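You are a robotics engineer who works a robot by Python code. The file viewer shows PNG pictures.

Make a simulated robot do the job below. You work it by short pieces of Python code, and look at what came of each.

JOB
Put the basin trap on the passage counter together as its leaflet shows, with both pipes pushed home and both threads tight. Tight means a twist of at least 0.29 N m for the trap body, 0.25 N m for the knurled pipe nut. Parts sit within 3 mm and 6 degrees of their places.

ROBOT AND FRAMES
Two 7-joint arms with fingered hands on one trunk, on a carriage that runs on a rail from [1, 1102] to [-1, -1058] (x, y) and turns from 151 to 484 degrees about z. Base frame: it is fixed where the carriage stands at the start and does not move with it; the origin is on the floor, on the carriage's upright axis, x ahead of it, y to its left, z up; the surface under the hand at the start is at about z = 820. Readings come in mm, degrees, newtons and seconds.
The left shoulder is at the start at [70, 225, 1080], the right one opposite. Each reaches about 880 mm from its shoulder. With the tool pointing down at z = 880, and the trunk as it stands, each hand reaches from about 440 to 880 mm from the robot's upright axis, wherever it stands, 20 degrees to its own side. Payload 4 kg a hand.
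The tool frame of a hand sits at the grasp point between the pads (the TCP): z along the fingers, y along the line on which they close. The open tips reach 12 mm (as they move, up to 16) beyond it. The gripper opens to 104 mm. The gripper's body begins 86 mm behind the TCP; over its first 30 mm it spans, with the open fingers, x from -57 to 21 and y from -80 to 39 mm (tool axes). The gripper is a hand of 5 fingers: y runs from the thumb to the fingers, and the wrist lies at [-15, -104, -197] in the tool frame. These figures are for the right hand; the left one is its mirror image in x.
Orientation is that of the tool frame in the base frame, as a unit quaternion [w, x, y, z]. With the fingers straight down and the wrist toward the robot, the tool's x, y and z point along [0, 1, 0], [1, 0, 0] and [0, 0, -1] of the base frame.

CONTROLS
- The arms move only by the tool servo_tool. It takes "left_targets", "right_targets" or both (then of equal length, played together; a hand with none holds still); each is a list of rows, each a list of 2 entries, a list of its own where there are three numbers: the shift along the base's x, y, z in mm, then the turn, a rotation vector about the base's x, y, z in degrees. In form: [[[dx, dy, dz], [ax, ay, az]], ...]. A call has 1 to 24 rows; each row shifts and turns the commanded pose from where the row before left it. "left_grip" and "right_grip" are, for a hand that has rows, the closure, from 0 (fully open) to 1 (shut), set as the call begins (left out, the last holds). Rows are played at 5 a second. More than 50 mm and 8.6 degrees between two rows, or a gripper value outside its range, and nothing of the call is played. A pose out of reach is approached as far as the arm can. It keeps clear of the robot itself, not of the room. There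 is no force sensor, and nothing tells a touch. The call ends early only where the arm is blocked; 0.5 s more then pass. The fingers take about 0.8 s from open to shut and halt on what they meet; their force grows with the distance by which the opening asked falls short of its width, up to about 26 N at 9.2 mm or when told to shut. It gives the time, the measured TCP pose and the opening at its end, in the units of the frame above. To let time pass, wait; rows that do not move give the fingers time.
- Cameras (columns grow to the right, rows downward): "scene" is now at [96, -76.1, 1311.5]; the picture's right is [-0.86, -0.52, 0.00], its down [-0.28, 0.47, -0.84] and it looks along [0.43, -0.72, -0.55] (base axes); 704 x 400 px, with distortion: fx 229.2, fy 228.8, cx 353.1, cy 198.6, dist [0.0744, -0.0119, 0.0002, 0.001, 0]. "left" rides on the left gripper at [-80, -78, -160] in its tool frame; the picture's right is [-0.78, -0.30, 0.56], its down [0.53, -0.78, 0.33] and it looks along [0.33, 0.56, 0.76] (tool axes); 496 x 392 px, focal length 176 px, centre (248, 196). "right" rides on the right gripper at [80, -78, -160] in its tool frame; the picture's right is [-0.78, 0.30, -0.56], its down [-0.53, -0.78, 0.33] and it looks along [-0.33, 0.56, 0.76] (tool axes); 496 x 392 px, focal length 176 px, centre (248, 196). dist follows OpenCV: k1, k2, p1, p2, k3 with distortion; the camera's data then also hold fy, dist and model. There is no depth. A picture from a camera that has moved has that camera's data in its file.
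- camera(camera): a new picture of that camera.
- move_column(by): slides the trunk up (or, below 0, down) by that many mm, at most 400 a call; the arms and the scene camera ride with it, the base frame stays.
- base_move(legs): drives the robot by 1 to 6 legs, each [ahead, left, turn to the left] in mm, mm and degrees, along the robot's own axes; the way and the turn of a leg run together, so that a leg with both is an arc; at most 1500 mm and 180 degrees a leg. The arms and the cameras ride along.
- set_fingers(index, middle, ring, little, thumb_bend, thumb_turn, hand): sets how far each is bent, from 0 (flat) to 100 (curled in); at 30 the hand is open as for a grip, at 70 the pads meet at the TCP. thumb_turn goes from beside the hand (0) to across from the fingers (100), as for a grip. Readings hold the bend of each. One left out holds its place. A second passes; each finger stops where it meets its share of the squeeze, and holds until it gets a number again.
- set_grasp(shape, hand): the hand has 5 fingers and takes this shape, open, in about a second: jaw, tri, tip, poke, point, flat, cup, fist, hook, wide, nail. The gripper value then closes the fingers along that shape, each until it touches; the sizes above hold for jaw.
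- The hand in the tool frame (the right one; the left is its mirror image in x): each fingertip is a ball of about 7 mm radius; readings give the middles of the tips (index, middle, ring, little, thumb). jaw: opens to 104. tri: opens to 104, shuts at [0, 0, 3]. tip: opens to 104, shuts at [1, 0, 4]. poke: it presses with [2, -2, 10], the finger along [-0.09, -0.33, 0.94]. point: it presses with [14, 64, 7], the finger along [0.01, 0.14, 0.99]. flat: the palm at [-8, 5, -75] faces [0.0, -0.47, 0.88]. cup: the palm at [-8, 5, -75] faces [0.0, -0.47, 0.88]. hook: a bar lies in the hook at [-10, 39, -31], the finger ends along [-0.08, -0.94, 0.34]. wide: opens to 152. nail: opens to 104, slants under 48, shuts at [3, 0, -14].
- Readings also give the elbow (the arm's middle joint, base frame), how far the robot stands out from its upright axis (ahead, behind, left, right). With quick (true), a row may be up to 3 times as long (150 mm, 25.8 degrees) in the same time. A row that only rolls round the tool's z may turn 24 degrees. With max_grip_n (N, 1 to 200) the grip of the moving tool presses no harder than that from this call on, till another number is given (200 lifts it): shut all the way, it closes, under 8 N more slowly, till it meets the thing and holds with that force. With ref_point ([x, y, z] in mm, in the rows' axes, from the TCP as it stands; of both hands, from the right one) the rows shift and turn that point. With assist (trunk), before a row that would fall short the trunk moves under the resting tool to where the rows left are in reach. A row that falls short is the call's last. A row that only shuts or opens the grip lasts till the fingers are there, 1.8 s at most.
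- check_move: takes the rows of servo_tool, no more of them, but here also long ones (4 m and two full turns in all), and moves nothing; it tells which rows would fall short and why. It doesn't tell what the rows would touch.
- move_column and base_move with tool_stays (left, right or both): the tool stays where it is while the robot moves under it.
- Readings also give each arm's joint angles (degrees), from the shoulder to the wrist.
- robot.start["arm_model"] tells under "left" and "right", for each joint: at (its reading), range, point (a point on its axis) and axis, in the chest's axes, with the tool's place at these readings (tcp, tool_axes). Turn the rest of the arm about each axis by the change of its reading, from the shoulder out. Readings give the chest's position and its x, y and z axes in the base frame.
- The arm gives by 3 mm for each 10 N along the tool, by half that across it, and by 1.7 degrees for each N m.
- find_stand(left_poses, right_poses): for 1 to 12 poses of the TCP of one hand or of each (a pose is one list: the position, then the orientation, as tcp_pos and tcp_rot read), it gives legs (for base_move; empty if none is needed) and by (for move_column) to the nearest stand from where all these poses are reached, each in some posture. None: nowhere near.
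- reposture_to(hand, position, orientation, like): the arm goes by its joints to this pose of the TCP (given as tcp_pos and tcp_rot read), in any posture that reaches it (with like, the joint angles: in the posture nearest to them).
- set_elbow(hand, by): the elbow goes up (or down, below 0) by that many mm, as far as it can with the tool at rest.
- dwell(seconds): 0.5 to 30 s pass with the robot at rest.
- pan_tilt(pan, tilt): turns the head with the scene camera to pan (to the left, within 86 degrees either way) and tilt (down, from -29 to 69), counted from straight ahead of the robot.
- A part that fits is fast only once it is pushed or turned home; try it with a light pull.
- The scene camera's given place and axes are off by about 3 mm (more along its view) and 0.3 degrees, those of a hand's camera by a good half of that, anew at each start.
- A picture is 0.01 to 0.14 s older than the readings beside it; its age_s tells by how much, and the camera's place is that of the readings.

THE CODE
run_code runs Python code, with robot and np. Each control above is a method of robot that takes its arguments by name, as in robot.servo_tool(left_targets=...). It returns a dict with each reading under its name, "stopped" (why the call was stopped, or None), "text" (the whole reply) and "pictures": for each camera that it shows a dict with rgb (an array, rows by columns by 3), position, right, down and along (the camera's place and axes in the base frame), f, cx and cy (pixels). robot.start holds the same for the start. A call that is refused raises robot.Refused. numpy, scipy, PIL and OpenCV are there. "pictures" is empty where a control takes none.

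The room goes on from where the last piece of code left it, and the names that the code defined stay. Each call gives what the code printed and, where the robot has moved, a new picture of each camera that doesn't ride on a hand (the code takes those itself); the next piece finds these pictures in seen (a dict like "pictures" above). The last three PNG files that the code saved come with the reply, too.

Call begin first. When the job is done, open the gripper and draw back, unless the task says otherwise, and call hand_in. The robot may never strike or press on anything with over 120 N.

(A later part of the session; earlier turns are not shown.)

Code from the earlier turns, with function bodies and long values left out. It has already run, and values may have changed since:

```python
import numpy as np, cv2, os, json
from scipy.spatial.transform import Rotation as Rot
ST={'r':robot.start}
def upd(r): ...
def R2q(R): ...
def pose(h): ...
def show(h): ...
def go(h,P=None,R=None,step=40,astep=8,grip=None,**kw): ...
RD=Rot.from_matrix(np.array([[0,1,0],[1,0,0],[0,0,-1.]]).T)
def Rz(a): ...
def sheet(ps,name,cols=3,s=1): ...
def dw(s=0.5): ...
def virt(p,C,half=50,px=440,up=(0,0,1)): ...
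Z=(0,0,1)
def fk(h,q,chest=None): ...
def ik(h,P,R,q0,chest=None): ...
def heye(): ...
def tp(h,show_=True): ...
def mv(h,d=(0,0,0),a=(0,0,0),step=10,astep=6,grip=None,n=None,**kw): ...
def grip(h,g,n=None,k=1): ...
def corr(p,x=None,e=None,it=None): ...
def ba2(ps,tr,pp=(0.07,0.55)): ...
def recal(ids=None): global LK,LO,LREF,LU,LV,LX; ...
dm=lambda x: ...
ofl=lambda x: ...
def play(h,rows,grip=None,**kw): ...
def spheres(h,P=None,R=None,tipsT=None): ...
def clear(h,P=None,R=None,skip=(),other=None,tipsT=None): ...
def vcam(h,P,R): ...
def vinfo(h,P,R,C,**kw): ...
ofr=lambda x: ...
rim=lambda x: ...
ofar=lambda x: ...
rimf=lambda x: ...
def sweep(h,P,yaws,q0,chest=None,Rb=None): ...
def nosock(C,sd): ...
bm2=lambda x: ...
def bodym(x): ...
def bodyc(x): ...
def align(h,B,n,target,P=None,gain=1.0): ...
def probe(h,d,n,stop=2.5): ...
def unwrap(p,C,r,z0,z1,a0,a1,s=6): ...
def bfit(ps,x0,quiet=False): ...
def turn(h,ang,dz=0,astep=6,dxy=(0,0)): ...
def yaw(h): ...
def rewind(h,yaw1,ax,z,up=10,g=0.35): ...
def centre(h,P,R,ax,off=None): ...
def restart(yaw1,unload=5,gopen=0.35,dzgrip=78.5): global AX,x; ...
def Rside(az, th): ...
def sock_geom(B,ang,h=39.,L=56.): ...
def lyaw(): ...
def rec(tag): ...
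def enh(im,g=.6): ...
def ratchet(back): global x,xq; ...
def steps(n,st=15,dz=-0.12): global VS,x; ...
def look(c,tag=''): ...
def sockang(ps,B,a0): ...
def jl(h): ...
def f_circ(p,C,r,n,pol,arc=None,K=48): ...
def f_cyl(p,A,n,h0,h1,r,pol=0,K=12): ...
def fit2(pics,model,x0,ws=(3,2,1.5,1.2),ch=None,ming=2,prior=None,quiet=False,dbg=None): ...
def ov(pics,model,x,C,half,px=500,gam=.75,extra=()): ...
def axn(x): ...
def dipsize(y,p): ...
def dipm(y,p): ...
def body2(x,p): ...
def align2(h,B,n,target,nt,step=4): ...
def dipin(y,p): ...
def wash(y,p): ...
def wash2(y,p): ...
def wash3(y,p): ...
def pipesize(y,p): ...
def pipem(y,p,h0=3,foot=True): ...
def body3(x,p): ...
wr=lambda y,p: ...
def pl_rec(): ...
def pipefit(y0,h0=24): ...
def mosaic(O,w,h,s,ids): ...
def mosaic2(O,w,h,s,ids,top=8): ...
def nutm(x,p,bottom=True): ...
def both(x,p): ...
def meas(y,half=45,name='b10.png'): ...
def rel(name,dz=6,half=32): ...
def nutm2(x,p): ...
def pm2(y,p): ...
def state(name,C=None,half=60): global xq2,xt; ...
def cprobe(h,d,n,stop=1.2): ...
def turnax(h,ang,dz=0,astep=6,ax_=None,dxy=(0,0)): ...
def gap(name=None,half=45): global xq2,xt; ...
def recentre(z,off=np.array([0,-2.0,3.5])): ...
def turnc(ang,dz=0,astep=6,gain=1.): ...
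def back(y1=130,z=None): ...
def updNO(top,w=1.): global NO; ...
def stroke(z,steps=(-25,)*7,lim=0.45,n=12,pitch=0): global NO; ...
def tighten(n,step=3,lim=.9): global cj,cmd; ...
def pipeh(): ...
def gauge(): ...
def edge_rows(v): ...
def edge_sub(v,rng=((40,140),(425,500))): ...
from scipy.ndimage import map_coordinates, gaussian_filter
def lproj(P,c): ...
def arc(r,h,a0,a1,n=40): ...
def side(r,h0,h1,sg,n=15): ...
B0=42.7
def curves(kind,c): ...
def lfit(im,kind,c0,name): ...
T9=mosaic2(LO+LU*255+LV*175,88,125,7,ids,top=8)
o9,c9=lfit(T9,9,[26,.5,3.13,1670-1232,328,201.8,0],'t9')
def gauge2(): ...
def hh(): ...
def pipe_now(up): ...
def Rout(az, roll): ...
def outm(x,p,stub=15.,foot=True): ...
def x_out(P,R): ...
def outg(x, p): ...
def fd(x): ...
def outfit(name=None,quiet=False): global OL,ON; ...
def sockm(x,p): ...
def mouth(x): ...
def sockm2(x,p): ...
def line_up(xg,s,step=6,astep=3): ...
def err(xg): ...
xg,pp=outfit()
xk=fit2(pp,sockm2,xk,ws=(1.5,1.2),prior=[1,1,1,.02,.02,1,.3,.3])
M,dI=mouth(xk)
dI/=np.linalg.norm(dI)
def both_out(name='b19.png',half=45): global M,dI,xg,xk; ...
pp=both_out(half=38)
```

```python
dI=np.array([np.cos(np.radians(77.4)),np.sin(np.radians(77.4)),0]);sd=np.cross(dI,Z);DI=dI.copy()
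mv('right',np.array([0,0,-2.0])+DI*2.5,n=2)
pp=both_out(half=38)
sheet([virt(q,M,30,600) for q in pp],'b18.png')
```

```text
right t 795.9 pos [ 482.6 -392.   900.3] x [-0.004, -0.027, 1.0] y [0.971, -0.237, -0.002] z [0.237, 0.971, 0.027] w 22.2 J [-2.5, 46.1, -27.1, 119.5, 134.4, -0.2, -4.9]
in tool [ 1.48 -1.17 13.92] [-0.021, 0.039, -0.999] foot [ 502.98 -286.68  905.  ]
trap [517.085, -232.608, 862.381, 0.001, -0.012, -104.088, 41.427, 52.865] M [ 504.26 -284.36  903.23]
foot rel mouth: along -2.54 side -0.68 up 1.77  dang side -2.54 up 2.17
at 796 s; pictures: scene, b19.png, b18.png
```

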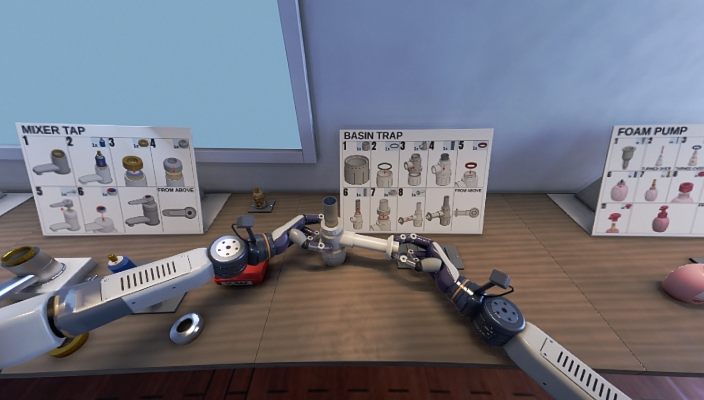

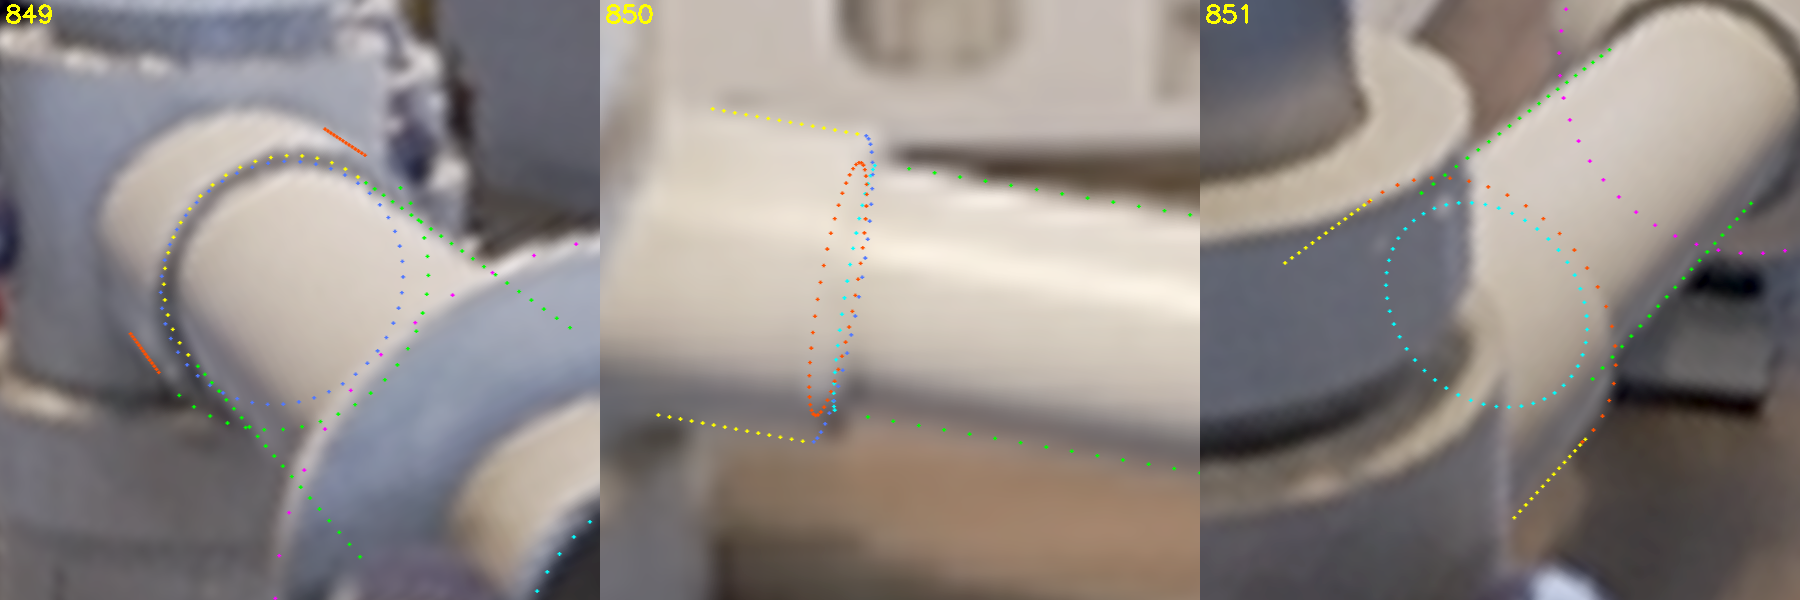

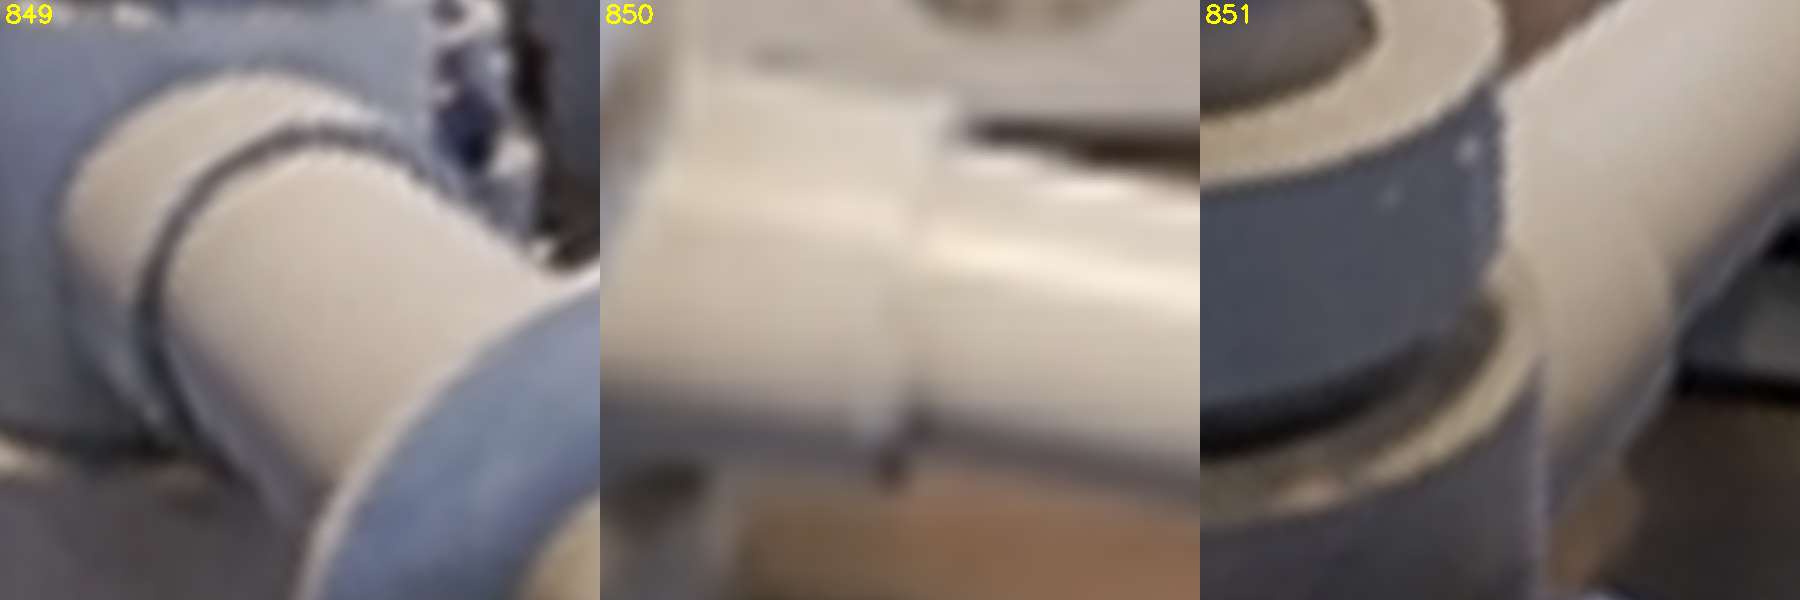

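```python
PR0=tp('right',False)[1];PL0=tp('left',False)[1];CMD=0.;rr0=pose('right')[0];ll0=pose('left')[0]
def adv(d,n,stop=2.):
    global CMD
    for k in range(n):
        r=play('right',[[(DI*d).tolist(),[0,0,0]]]);CMD+=d
        p,P,R=tp('right',False);pl,PL,RL=tp('left',False)
        lag=CMD-(P-PR0)@DI;lg=(PL-PL0)@DI
        print('cmd %.1f moved %.1f (read %.1f) lag %.1f left gave %.1f (read %.1f) side %.1f up %.1f'%(CMD,(P-PR0)@DI,(pose('right')[0]-rr0)@DI,lag,lg,(pose('left')[0]-ll0)@DI,(P-PR0)@sd,(P-PR0)[2]),r['right_grip_width'],r['right_fingertips'][0],r['right_fingertips'][4],r['left_grip_width'])
        if abs(lag)>stop: break
adv(1.5,7,stop=1.8)
pp=[look(c) for c in ('right','scene','left')]
sheet([virt(q,M-DI*40,85,600) for q in pp],'b18.png')
```

```text
cmd 1.5 moved 0.8 (read 0.1) lag 0.7 left gave -0.0 (read 0.0) side -0.1 up -0.5 22.8 [8.5, 18.9, 3.9] [1.4, -20.7, 3.4] 45.4
cmd 3.0 moved 3.3 (read 2.9) lag -0.3 left gave -0.0 (read 0.0) side 0.5 up 0.0 22.8 [8.5, 18.9, 3.9] [1.4, -20.7, 3.4] 45.4
cmd 4.5 moved 4.7 (read 3.3) lag -0.2 left gave -0.1 (read -0.1) side 0.3 up 0.0 22.8 [8.5, 18.9, 3.9] [1.4, -20.7, 3.4] 45.4
cmd 6.0 moved 6.2 (read 5.5) lag -0.2 left gave -0.0 (read -0.1) side 0.1 up 0.5 22.7 [8.5, 18.9, 3.9] [1.4, -20.7, 3.4] 45.4
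cmd 7.5 moved 8.3 (read 7.0) lag -0.8 left gave -0.1 (read -0.1) side 0.5 up 3.1 22.7 [8.5, 18.9, 3.9] [1.4, -20.7, 3.4] 45.4
cmd 9.0 moved 9.1 (read 8.0) lag -0.1 left gave -0.1 (read -0.1) side -0.6 up 0.3 22.7 [9.0, 18.2, 4.5] [0.0, -21.0, 3.1] 45.4
cmd 10.5 moved 10.4 (read 10.0) lag 0.1 left gave -0.0 (read -0.1) side 0.3 up 0.2 22.7 [9.0, 18.2, 4.5] [0.0, -21.0, 3.1] 45.4
at 800 s; pictures: scene, b18.png
```

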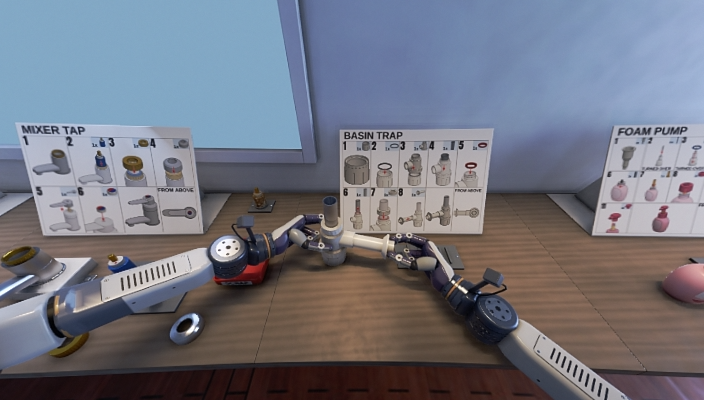

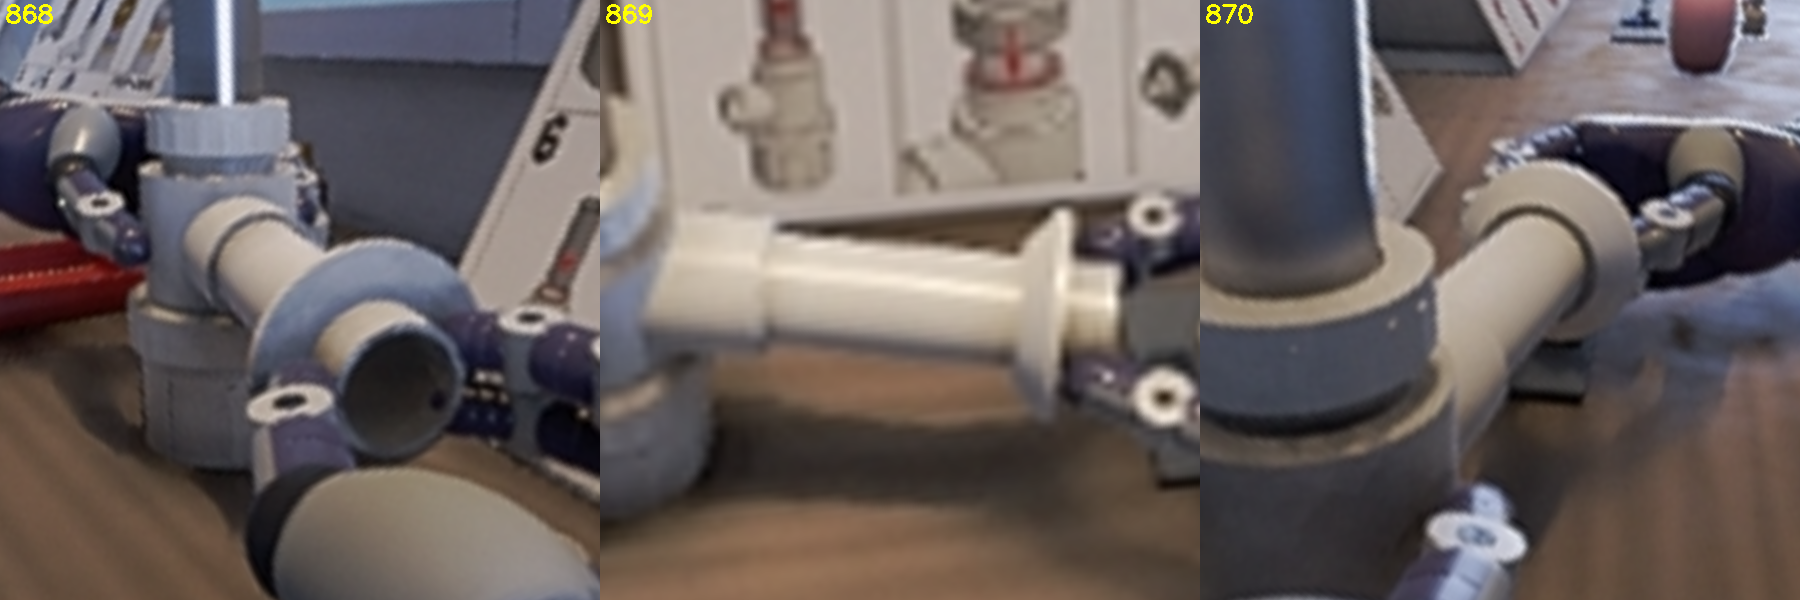

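```python
adv(1.5,12,stop=1.5)
pp=[look(c) for c in ('right','scene','left')]
sheet([virt(q,M-DI*40,85,600) for q in pp],'b18.png')
```

```text
cmd 12.0 moved 12.1 (read 10.9) lag -0.1 left gave -0.1 (read -0.1) side -0.4 up 0.2 22.7 [9.0, 18.2, 4.5] [0.0, -21.0, 3.1] 45.4
cmd 13.5 moved 13.6 (read 13.0) lag -0.1 left gave -0.1 (read -0.1) side 0.5 up 0.1 22.7 [9.0, 18.2, 4.5] [0.0, -21.0, 3.1] 45.4
cmd 15.0 moved 15.7 (read 15.6) lag -0.7 left gave -0.1 (read -0.1) side -0.2 up 0.2 22.7 [9.0, 18.2, 4.5] [0.0, -21.0, 3.1] 45.4
cmd 16.5 moved 16.6 (read 16.5) lag -0.1 left gave -0.1 (read -0.1) side -0.2 up -0.4 22.7 [9.0, 18.2, 4.5] [0.0, -21.0, 3.1] 45.4
cmd 18.0 moved 18.1 (read 17.1) lag -0.1 left gave -0.1 (read -0.1) side -0.3 up 0.1 22.7 [9.0, 18.2, 4.5] [0.0, -21.0, 3.1] 45.1
cmd 19.5 moved 19.8 (read 19.1) lag -0.3 left gave -0.1 (read 0.0) side 0.5 up 0.5 22.7 [9.0, 18.2, 4.5] [0.0, -21.0, 3.1] 45.0
cmd 21.0 moved 21.1 (read 21.1) lag -0.1 left gave 0.0 (read 0.0) side -0.1 up 0.4 22.7 [9.0, 18.2, 4.5] [0.0, -21.0, 3.1] 45.0
cmd 22.5 moved 22.4 (read 22.4) lag 0.1 left gave 0.0 (read 0.0) side -0.2 up 0.1 22.7 [9.0, 18.2, 4.5] [0.0, -21.0, 3.1] 45.0
cmd 24.0 moved 24.3 (read 23.6) lag -0.3 left gave 0.2 (read 0.0) side -0.4 up -0.2 22.7 [9.0, 18.2, 4.5] [0.0, -21.0, 3.1] 45.0
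cmd 25.5 moved 24.6 (read 24.1) lag 0.9 left gave 0.3 (read 0.3) side -0.4 up -0.2 22.7 [9.0, 18.2, 4.5] [0.0, -21.0, 3.1] 45.0
cmd 27.0 moved 25.6 (read 25.3) lag 1.4 left gave 1.0 (read -0.3) side -0.5 up -0.2 22.7 [9.0, 18.2, 4.5] [0.0, -21.0, 3.1] 45.0
cmd 28.5 moved 28.1 (read 26.1) lag 0.4 left gave 1.8 (read 1.1) side 0.7 up 2.8 22.8 [9.4, 19.5, 4.1] [1.0, -20.4, 3.4] 44.6
at 807 s; pictures: scene, b18.png
```

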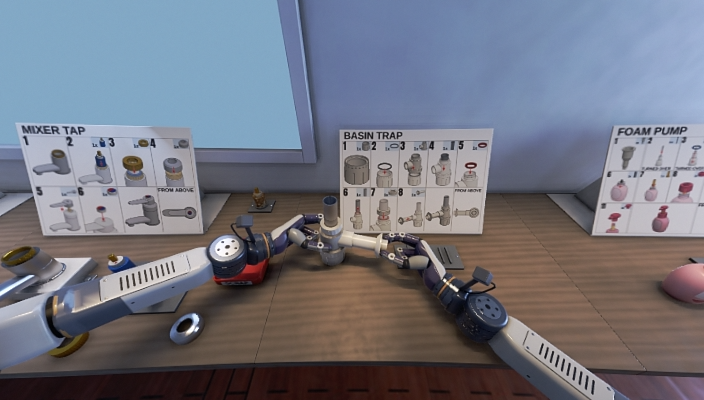

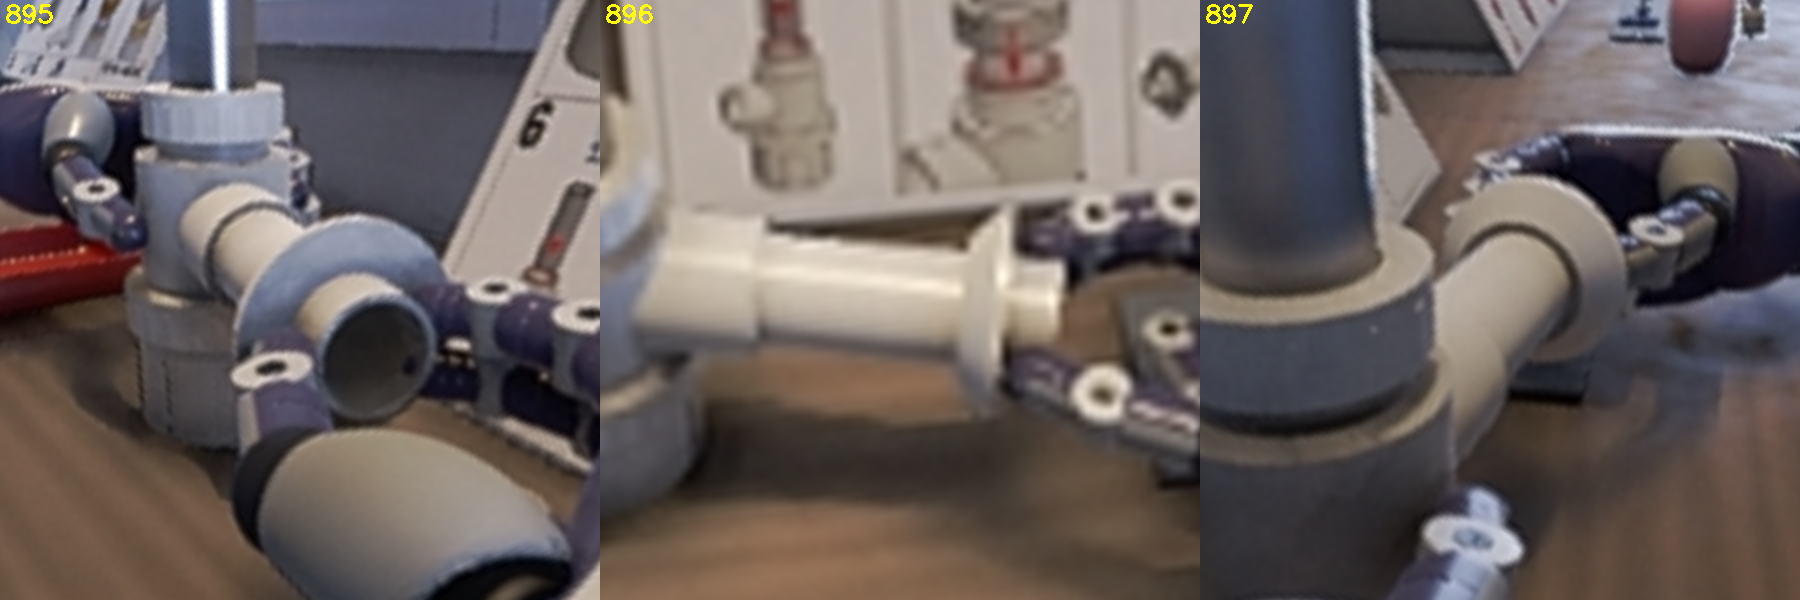

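```python
def asm(x,p):
    # x: body(5), socket azimuth, flange distance from axis, pipe side angle, pipe up angle
    n=axn(x);B=np.array(x[:3]);a=np.radians(x[5]);d=np.array([np.cos(a),np.sin(a),0]);d=d-n*(d@n);d/=np.linalg.norm(d);s=np.cross(d,n)
    A=B+n*40.3;Mo=A+d*55.2
    F=[f_circ(p,B+n*65.4,29.17,n,-1,(0,1)),f_circ(p,B+n*16.7,36.26,n,-1,(0,1)),f_cyl(p,B,n,25,60,29.17),f_circ(p,B+n*89.4,25.7,n,0,(-1,1)),f_circ(p,B+n*73.9,25.7,n,0,(.3,1))]
    F+=[f_cyl(p,A,d,33,54,19.8,K=10),f_circ(p,Mo,19.8,d,0,(0,1))]
    e=d+s*np.radians(x[7])+n*np.radians(x[8]);e/=np.linalg.norm(e);C=A+d*44+e*(x[6]-44)
    F+=[f_cyl(p,C,e,-66,-20,15.9,K=16)]
    if (p['position']-C)@e>10: F+=[f_circ(p,C,30.35,e,0,(-1,1)),f_circ(p,C+e*15.14,13.8,e,1)]
    elif (p['position']-C)@e>-60: F+=[f_circ(p,C,30.35,e,0,(0,1)),f_circ(p,C+e*15.14,15.9,e,0,(0,1))]
    else: F+=[f_circ(p,C-e*1.5,30.35,e,0,(-1,1))]
    return F
XA=np.r_[xk[:5],-102.4,127,0,0];XA[1]+=1.5
def asmfit(name=None,cams=('right','scene','left')):
    global XA
    pp=[look(c) for c in cams]
    XA=fit2(pp,asm,XA,ws=(3,2,1.5,1.2),prior=[3,3,1,.03,.03,2,3,2,2])
    if name: sheet(ov(pp,asm,XA,XA[:3]+[-12,-55,45],100,px=600),name)
    return pp
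pp=asmfit()
for i in range(4):
    adv(2,1,stop=99)
XA[1]+=3
pp=asmfit('b18.png')
```

```text
fit [518.337, -230.38, 863.101, -0.008, -0.025, -103.382, 124.526, -0.457, 0.692] n 542 med 0.229 inl 0.71
cmd 30.5 moved 28.4 (read 28.3) lag 2.1 left gave 2.9 (read 1.9) side 0.1 up 0.6 22.9 [9.4, 19.5, 4.1] [1.0, -20.4, 3.4] 44.6
cmd 32.5 moved 30.0 (read 29.3) lag 2.5 left gave 4.2 (read 3.3) side -0.1 up 0.2 23.0 [9.4, 19.5, 4.1] [1.0, -20.4, 3.4] 44.9
cmd 34.5 moved 31.1 (read 30.2) lag 3.4 left gave 5.2 (read 4.0) side 0.5 up 0.1 23.3 [9.4, 19.5, 4.1] [1.0, -20.4, 3.4] 44.9
cmd 36.5 moved 32.3 (read 31.7) lag 4.2 left gave 6.2 (read 5.3) side 0.7 up 0.2 23.4 [9.2, 18.4, 3.4] [1.0, -20.4, 3.4] 44.9
fit [519.922, -225.003, 863.086, -0.003, -0.032, -102.824, 125.304, -0.06, 0.648] n 644 med 0.185 inl 0.74
at 809 s; pictures: scene, b18.png
```

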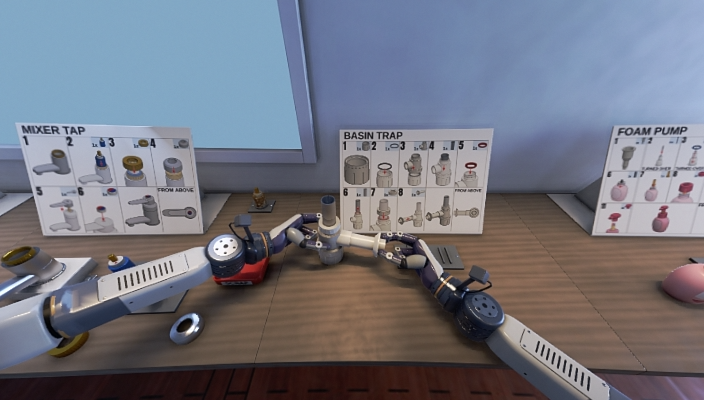

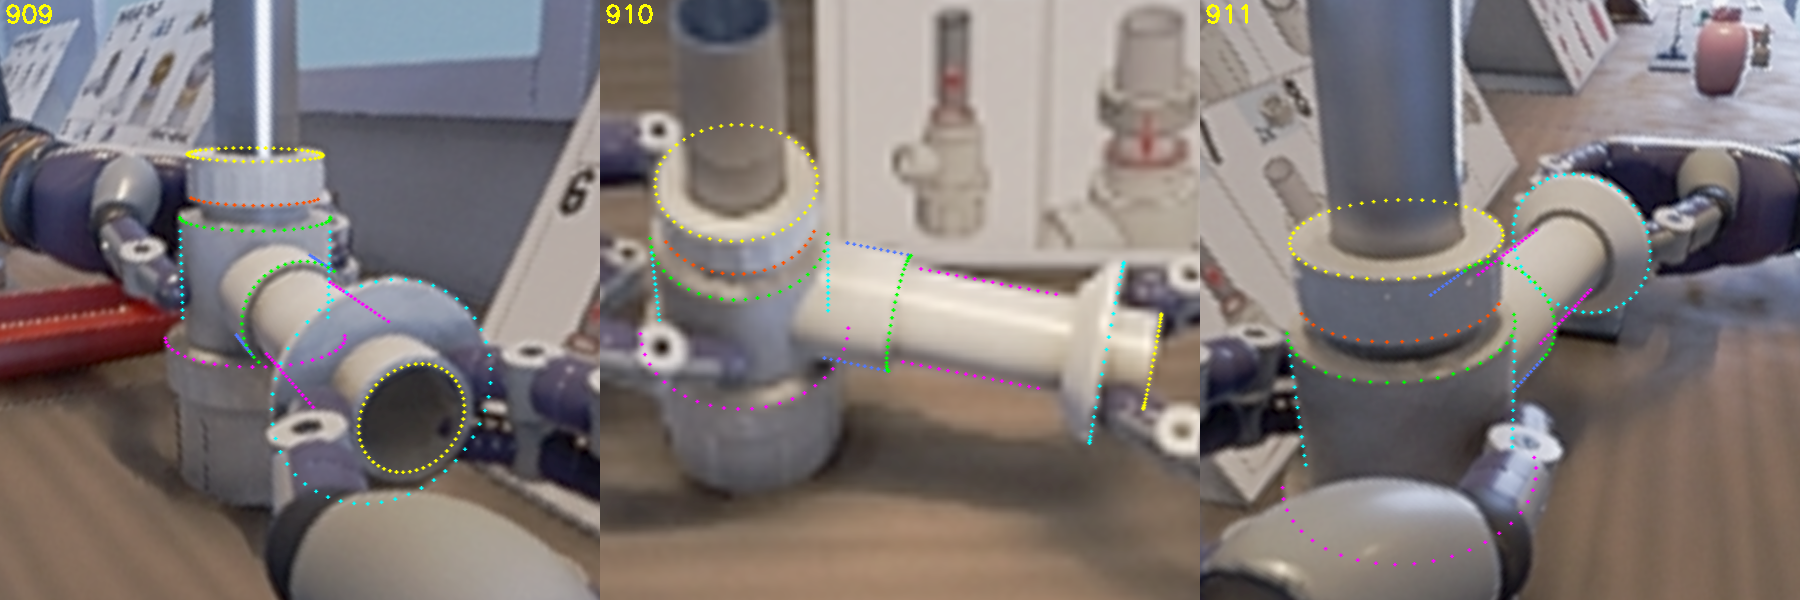

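```python
adv(-3,4,stop=99)
XA[1]-=7;XA[0]-=1.5;XA[4]=-0.01
pp=asmfit()
adv(-1.5,3,stop=99)
pp=asmfit('b18.png')
# leaflet
def ocurves(c,phi,L):
    d=np.array([-np.cos(np.radians(phi)),np.sin(np.radians(phi)),0]);s=np.cross(d,[0,0,1.]);A=np.array([0,0,B0+40.3])
    def cir(r,l,a0=0,a1=360,n=40):
        t=np.radians(np.linspace(a0,a1,n));return A+d*l+np.outer(np.cos(t),s)*r+np.outer(np.sin(t),[0,0,1.])*r
    return [cir(19.6,55.2,90,270),cir(29.8,L,0,360,60),cir(14.8,L+15.1),cir(15.9,L,100,260,20)]
g=T9.astype(float).mean(2);res=[]
c=c9.copy()
hp=gaussian_filter(g,3)-gaussian_filter(g,6.6)
best=min((map_coordinates(hp,lproj(np.vstack(ocurves(c,ph,L)),c)[:,::-1].T,order=1).mean(),ph,L) for ph in np.arange(24,44,.5) for L in np.arange(115,137,.5))
print(best)
out=T9.copy()
for u_,v_ in lproj(np.vstack(ocurves(c,*best[1:])),c): cv2.circle(out,(int(u_*8),int(v_*8)),10,(0,255,0),-1,cv2.LINE_AA,3)
sheet([out[330:720]],'b20.png',cols=1,s=2)
```

```text
cmd 33.5 moved 31.5 (read 31.4) lag 2.0 left gave 5.5 (read 4.9) side 0.5 up -0.0 23.4 [9.2, 18.4, 3.4] [1.0, -20.4, 3.4] 44.9
cmd 30.5 moved 29.3 (read 28.2) lag 1.2 left gave 3.8 (read 2.3) side 0.3 up -0.2 23.4 [9.4, 19.1, 3.7] [1.2, -19.9, 3.7] 45.0
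cmd 27.5 moved 27.2 (read 25.8) lag 0.3 left gave 2.1 (read 1.8) side -0.0 up -0.2 23.4 [9.4, 19.1, 3.7] [1.2, -19.9, 3.7] 45.0
cmd 24.5 moved 25.1 (read 24.2) lag -0.6 left gave 0.6 (read -1.1) side -0.7 up -0.1 23.3 [9.4, 19.1, 3.7] [1.2, -20.8, 3.3] 45.0
fit [516.458, -230.57, 863.336, 0.014, -0.043, -103.078, 125.21, -0.342, 1.103] n 621 med 0.197 inl 0.72
cmd 23.0 moved 24.2 (read 24.0) lag -1.2 left gave -0.0 (read -1.6) side -0.8 up 0.0 23.3 [9.4, 19.1, 3.7] [1.2, -20.8, 3.3] 45.0
cmd 21.5 moved 23.8 (read 23.5) lag -2.3 left gave -0.3 (read -1.2) side -0.7 up -0.0 23.3 [9.4, 19.1, 3.7] [1.2, -20.8, 3.3] 45.0
cmd 20.0 moved 21.9 (read 21.2) lag -1.9 left gave -1.6 (read -2.0) side -1.4 up 0.3 23.3 [9.4, 19.1, 3.7] [1.2, -20.8, 3.3] 44.8
fit [515.432, -233.266, 862.948, 0.01, -0.035, -102.763, 125.105, 0.072, 0.871] n 613 med 0.195 inl 0.76
(np.float64(-8.553282197643577), np.float64(32.0), np.float64(124.0))
at 812 s; pictures: scene, b18.png, b20.png
```

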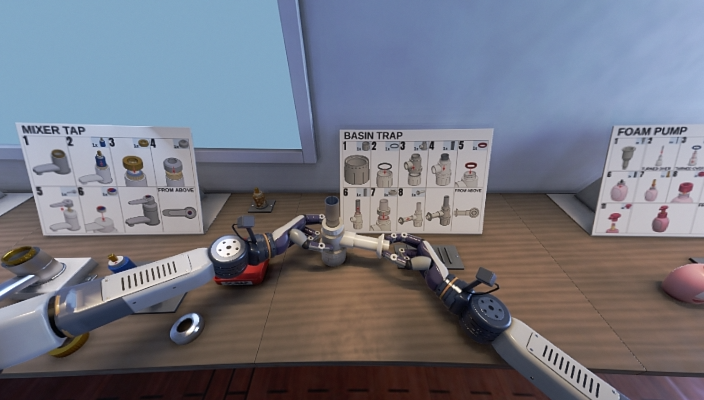

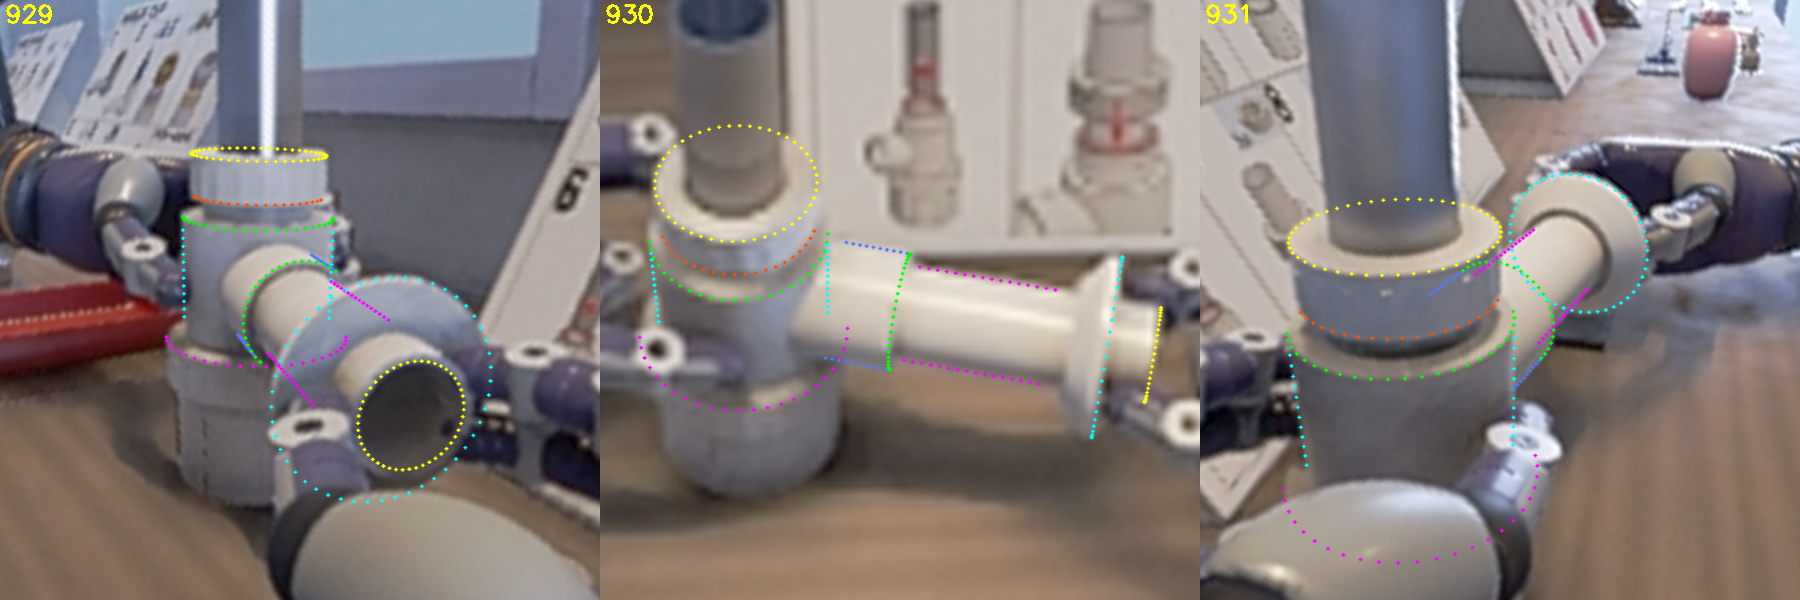

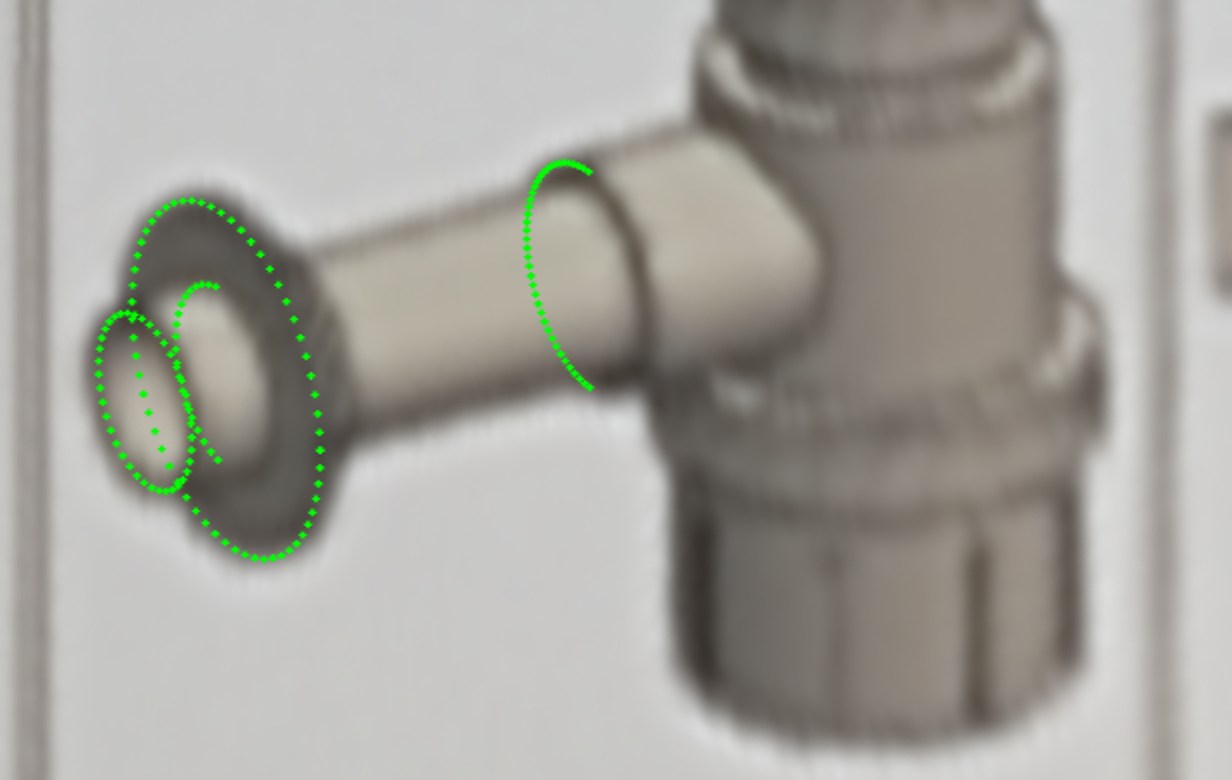

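```python
adv(2,2,stop=99)
Pc=tp('right',False)[1]
mv('right',[0,0,3.0],np.cross(DI,Z)*-1.5,n=2)
XA[3:5]=[0.005,-.01];XA[1]+=1
pp=asmfit()
adv(-1.5,4,stop=99)
XA[1]-=3
pp=asmfit()
adv(2,3,stop=99)
XA[1]+=3
pp=asmfit('b18.png')
```

```text
cmd 22.0 moved 22.5 (read 21.8) lag -0.5 left gave -1.3 (read -1.8) side -1.1 up 0.2 23.3 [9.4, 19.1, 3.7] [1.2, -20.8, 3.3] 44.7
cmd 24.0 moved 24.3 (read 23.5) lag -0.3 left gave -0.1 (read -0.3) side -1.1 up 0.2 23.3 [9.4, 19.1, 3.7] [1.2, -20.8, 3.3] 44.7
right t 813.9 pos [ 486.  -368.3  901.7] x [0.001, -0.001, 1.0] y [0.97, -0.241, -0.001] z [0.241, 0.97, 0.001] w 23.3 J [5.8, 48.7, -37.7, 120.5, 134.9, 7.8, -4.2]
fit [517.097, -232.415, 862.323, 0.0, -0.011, -103.186, 125.123, -0.373, 0.84] n 652 med 0.207 inl 0.74
cmd 22.5 moved 23.8 (read 22.8) lag -1.3 left gave -0.4 (read -0.7) side -0.8 up 3.7 23.3 [9.4, 19.1, 3.7] [0.4, -20.7, 3.3] 44.7
cmd 21.0 moved 22.5 (read 21.5) lag -1.5 left gave -1.2 (read -2.3) side -1.4 up 3.5 23.0 [9.4, 19.1, 3.7] [0.4, -20.7, 3.3] 44.5
cmd 19.5 moved 21.8 (read 21.5) lag -2.3 left gave -1.6 (read -2.7) side -1.5 up 3.7 22.9 [9.4, 19.1, 3.7] [0.4, -20.7, 3.3] 44.5
cmd 18.0 moved 20.7 (read 19.2) lag -2.7 left gave -2.5 (read -4.6) side -1.5 up 3.5 22.8 [9.4, 19.1, 3.7] [0.4, -20.7, 3.3] 44.8
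fit [516.003, -235.206, 862.444, 0.001, -0.01, -103.37, 125.338, -0.383, 1.094] n 612 med 0.184 inl 0.72
cmd 20.0 moved 21.6 (read 19.6) lag -1.6 left gave -2.1 (read -4.1) side -1.6 up 3.2 22.9 [9.4, 19.1, 3.7] [0.4, -20.7, 3.3] 44.8
cmd 22.0 moved 23.1 (read 22.9) lag -1.1 left gave -0.9 (read -1.5) side -0.9 up 3.0 22.9 [9.4, 19.1, 3.7] [0.4, -20.7, 3.3] 44.8
cmd 24.0 moved 24.3 (read 23.2) lag -0.3 left gave 0.1 (read -1.2) side -0.8 up 3.0 22.9 [9.4, 19.1, 3.7] [0.4, -20.7, 3.3] 44.8
fit [516.985, -232.218, 862.371, 0.003, -0.012, -103.02, 125.365, -0.177, 1.07] n 659 med 0.2 inl 0.71
at 818 s; pictures: scene, b18.png
```

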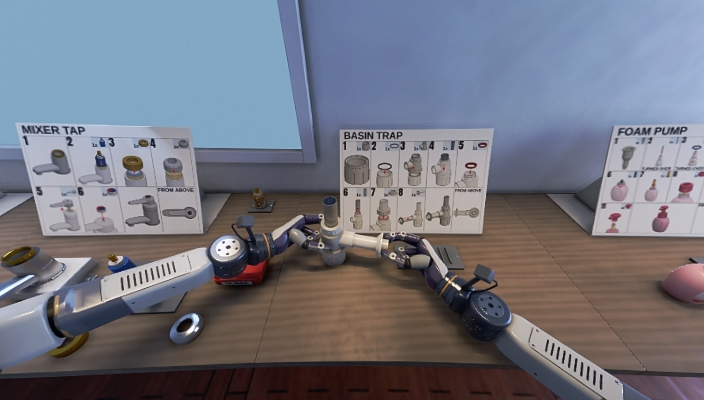

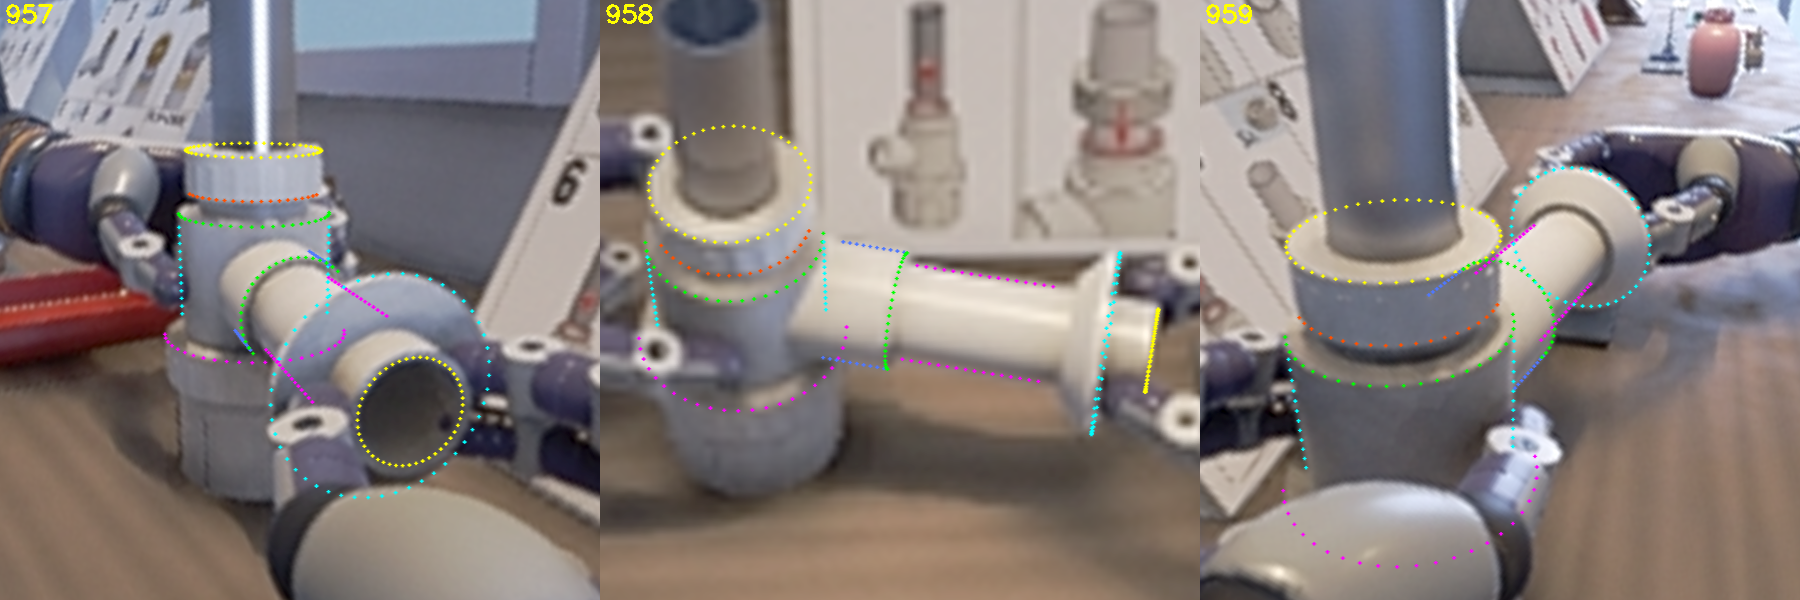

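```python
grip('right',0.5,n=12)
mv('right',-DI*30+[0,0,3],step=6)
pp=asmfit()
mv('right',-DI*30+[0,0,90],step=15)
P,R=pose('right')
go('right',[480,-430,1060],Rz(0)*RD,step=20,astep=6)
go('right',[490,-330,1065],Rz(60)*RD,step=20,astep=6)
go('right',[518.5,-231,1062],Rz(60)*RD,step=20)
pp=asmfit('b18.png')
```

```text
right w 52.7 [50.0, 49.0, 96.0, 97.0, 49.0, 100.0] [[9.4, 32.7, 4.0], [-8.6, 33.9, 4.4], [-25.6, -7.4, -56.2], [-36.5, -8.6, -63.0], [0.2, -32.5, 3.4]]
right t 820.8 pos [ 480.3 -396.8  904.8] x [0.003, 0.001, 1.0] y [0.97, -0.241, -0.003] z [0.241, 0.97, -0.001] w 52.7 J [-0.8, 50.2, -29.3, 121.3, 133.3, 2.7, -1.7]
fit [516.881, -232.323, 862.41, 0.004, -0.012, -102.743, 125.252, -0.278, 0.829] n 641 med 0.179 inl 0.78
right t 822.7 pos [ 473.7 -427.9  996.1] x [0.003, 0.001, 1.0] y [0.97, -0.241, -0.003] z [0.241, 0.97, -0.001] w 52.7 J [7.0, 68.2, -30.1, 131.7, 143.0, 10.1, 6.3]
Traceback (most recent call last):
  File "code170", line 6, in <module>
    go('right',[480,-430,1060],Rz(0)*RD,step=20,astep=6)
    ~~^^^^^^^^^^^^^^^^^^^^^^^^^^^^^^^^^^^^^^^^^^^^^^^^^^
  File "code3", line 30, in go
    r=play(h,rows_to(h,P,R,step,astep),grip,**kw); show(h); return r
  File "code28", line 10, in play
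    raise RuntimeError('move incomplete: '+str(r.get('stopped'))+' '+' | '.join(extra))
RuntimeError: move incomplete: None right hand out of reach, approached as far as the arm can: row 5 (row 5: joint 3, 5 at its end (1 is at the shoulder); short by 4.0 mm and 5.0 degrees)
at 825 s; pictures: scene
```

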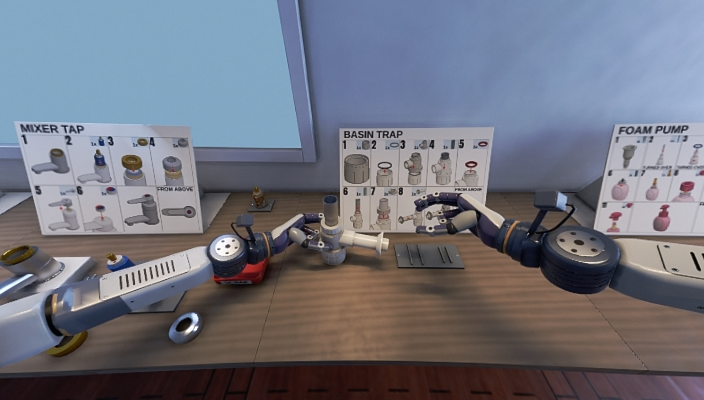

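```python
dw(0.5);show('right');print(clear('right'))
q0=np.array(ST['r']['right_joint angles'])
Pt=np.array([470,-440,1080.]);Rt=Rz(60)*RD
qt,e=ik('right',Pt,Rt,np.array([113.5,55.1,-95.1,112.4,112.8,-61.1,-8.1]));print(qt,e)
for t in np.linspace(0,1,9):
    q=q0+(qt-q0)*t;P,Mx,pts,_=fk('right',q);print(round(t,2),P.round(0),clear('right',P,Rot.from_matrix(Mx)),pts[3].round(0))
```

```text
right t 825.5 pos [ 475.2 -426.5 1011.7] x [0.032, 0.381, 0.924] y [0.982, -0.186, 0.043] z [0.189, 0.906, -0.38] w 52.7 J [129.1, 74.2, -146.6, 136.1, 164.5, 17.8, -1.2]
{'leaflet': 134, 'trap': 147, 'table': 162, 'hand': 204}
[116.42  58.7  -94.97 114.46 111.96 -63.33  -3.34] 0.0003534286674730898
0.0 [ 476. -426. 1012.] {'leaflet': 134, 'trap': 146, 'table': 162, 'hand': 203} [ 160. -835. 1181.]
0.12 [ 466. -401. 1034.] {'trap': 117, 'leaflet': 151, 'table': 191, 'hand': 192} [ 171. -830. 1187.]
0.25 [ 454. -383. 1048.] {'trap': 101, 'leaflet': 165, 'hand': 189, 'table': 210} [ 182. -826. 1193.]
0.38 [ 443. -375. 1054.] {'trap': 95, 'leaflet': 179, 'hand': 188, 'table': 214} [ 192. -821. 1198.]
0.5 [ 436. -374. 1056.] {'trap': 95, 'hand': 188, 'leaflet': 189, 'table': 216} [ 203. -815. 1202.]
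0.62 [ 436. -382. 1057.] {'trap': 99, 'hand': 191, 'leaflet': 196, 'table': 218} [ 213. -809. 1206.]
0.75 [ 442. -397. 1060.] {'trap': 103, 'leaflet': 198, 'hand': 200, 'table': 223} [ 224. -803. 1209.]
0.88 [ 455. -416. 1067.] {'trap': 113, 'leaflet': 196, 'hand': 213, 'table': 232} [ 234. -797. 1212.]
1.0 [ 470. -440. 1080.] {'trap': 130, 'leaflet': 191, 'hand': 230, 'table': 248} [ 244. -791. 1213.]
at 826 s; pictures: scene
```

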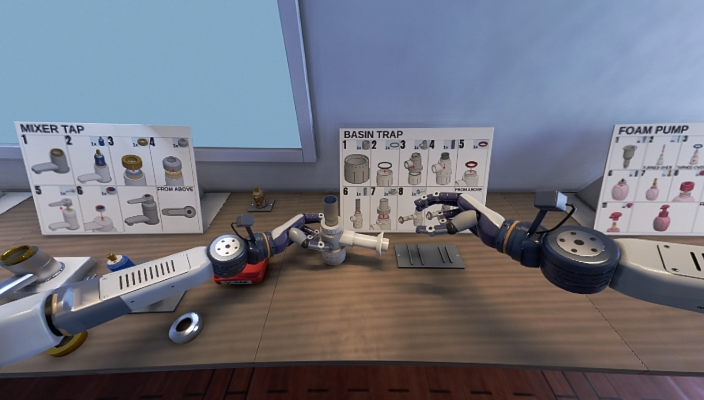

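```python
r=upd(robot.reposture_to(hand='right',position=Pt.tolist(),orientation=list(map(float,R2q(Rt))),like=qt.tolist()));show('right')
go('right',[518.5,-231,1062],Rz(60)*RD,step=20)
pp=asmfit();xq2=XA[:5].copy()
y,pp,m_,top=pipe_now(0)
AX=(y[:3]+axn(y)*70)[:2];NO=np.array([0,-2.0,3.5]);print(AX,top)
recentre(1040,NO)
mv('right',[0,0,-34],step=8)
recentre(1005,NO)
v=gauge();print('free',edge_sub(v));G=[v]
grip('right',0.6,n=6);grip('right',1.0,n=6,k=2)
v=gauge();print('gripped',edge_sub(v));G.append(v)
cprobe('right',[0,0,1.5],2,stop=1.8)
v=gauge();print('pulled',edge_sub(v));G.append(v)
sheet(G,'b19.png')
```

```text
right t 827.9 pos [ 470.8 -439.9 1079.5] x [-0.866, 0.5, 0.006] y [0.5, 0.866, 0.0] z [-0.005, 0.003, -1.0] w 52.7 J [114.9, 58.5, -93.3, 114.2, 111.6, -63.9, -3.2]
right t 830.6 pos [ 517.2 -230.3 1062.7] x [-0.867, 0.499, 0.0] y [0.499, 0.867, 0.0] z [0.0, 0.0, -1.0] w 52.7 J [111.8, 23.4, -95.3, 97.3, 100.6, -54.9, 15.9]
fit [516.916, -233.195, 862.365, 0.003, -0.012, -102.953, 124.563, -0.411, 0.286] n 587 med 0.194 inl 0.79
body [516.909, -233.504, 862.592, 0.003, -0.005] nut top over neck 6.27 at [ 517.16 -233.95  951.96]
pipe foot [ 517.04 -234.17  931.71    0.     -0.01] axis at foot [ 517.1  -233.85] top over nut 69.04
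[ 517.24 -234.89] [ 517.16 -233.95  951.96]
right t 832.9 pos [ 517.5 -233.2 1039.3] x [-0.866, 0.5, -0.005] y [0.5, 0.866, -0.003] z [0.003, -0.005, -1.0] w 52.7 J [110.7, 24.0, -97.7, 99.0, 98.5, -52.6, 16.7]
right t 834.2 pos [ 519.1 -234.9 1002.7] x [-0.866, 0.5, -0.005] y [0.5, 0.866, -0.003] z [0.003, -0.005, -1.0] w 52.7 J [107.7, 24.3, -99.6, 100.6, 94.1, -49.8, 18.6]
right t 834.7 pos [ 518.  -233.6 1005.4] x [-0.866, 0.5, -0.005] y [0.5, 0.866, -0.003] z [0.003, -0.005, -1.0] w 52.7 J [107.8, 24.3, -99.5, 100.6, 94.2, -49.9, 18.6]
free [18.43, 92.66]
right w 41.9 [54.0, 55.0, 95.0, 96.0, 54.0, 100.0] [[10.0, 27.6, 4.3], [-9.4, 27.0, 4.5], [-25.0, -6.9, -54.4], [-36.2, -7.7, -62.5], [0.5, -28.1, 2.8]]
right w 25.0 [61.0, 61.0, 99.0, 100.0, 59.0, 100.0] [[8.2, 18.0, 3.9], [-8.8, 19.5, 3.4], [-25.2, -7.0, -62.2], [-36.5, -7.9, -68.1], [0.3, -21.6, 3.1]]
gripped [18.33, 92.7]
1 [ 518.6  -233.47 1006.33] read [ 517.4 -235.2 1007.1] lag 0.4 [0.001, -0.006, -1.0] 25.1
2 [ 518.14 -233.48 1008.43] read [ 518.4 -234.4 1007.6] lag -0.2 [0.003, -0.006, -1.0] 25.1
pulled [14.71, 92.6]
at 839 s; pictures: scene, b19.png
```

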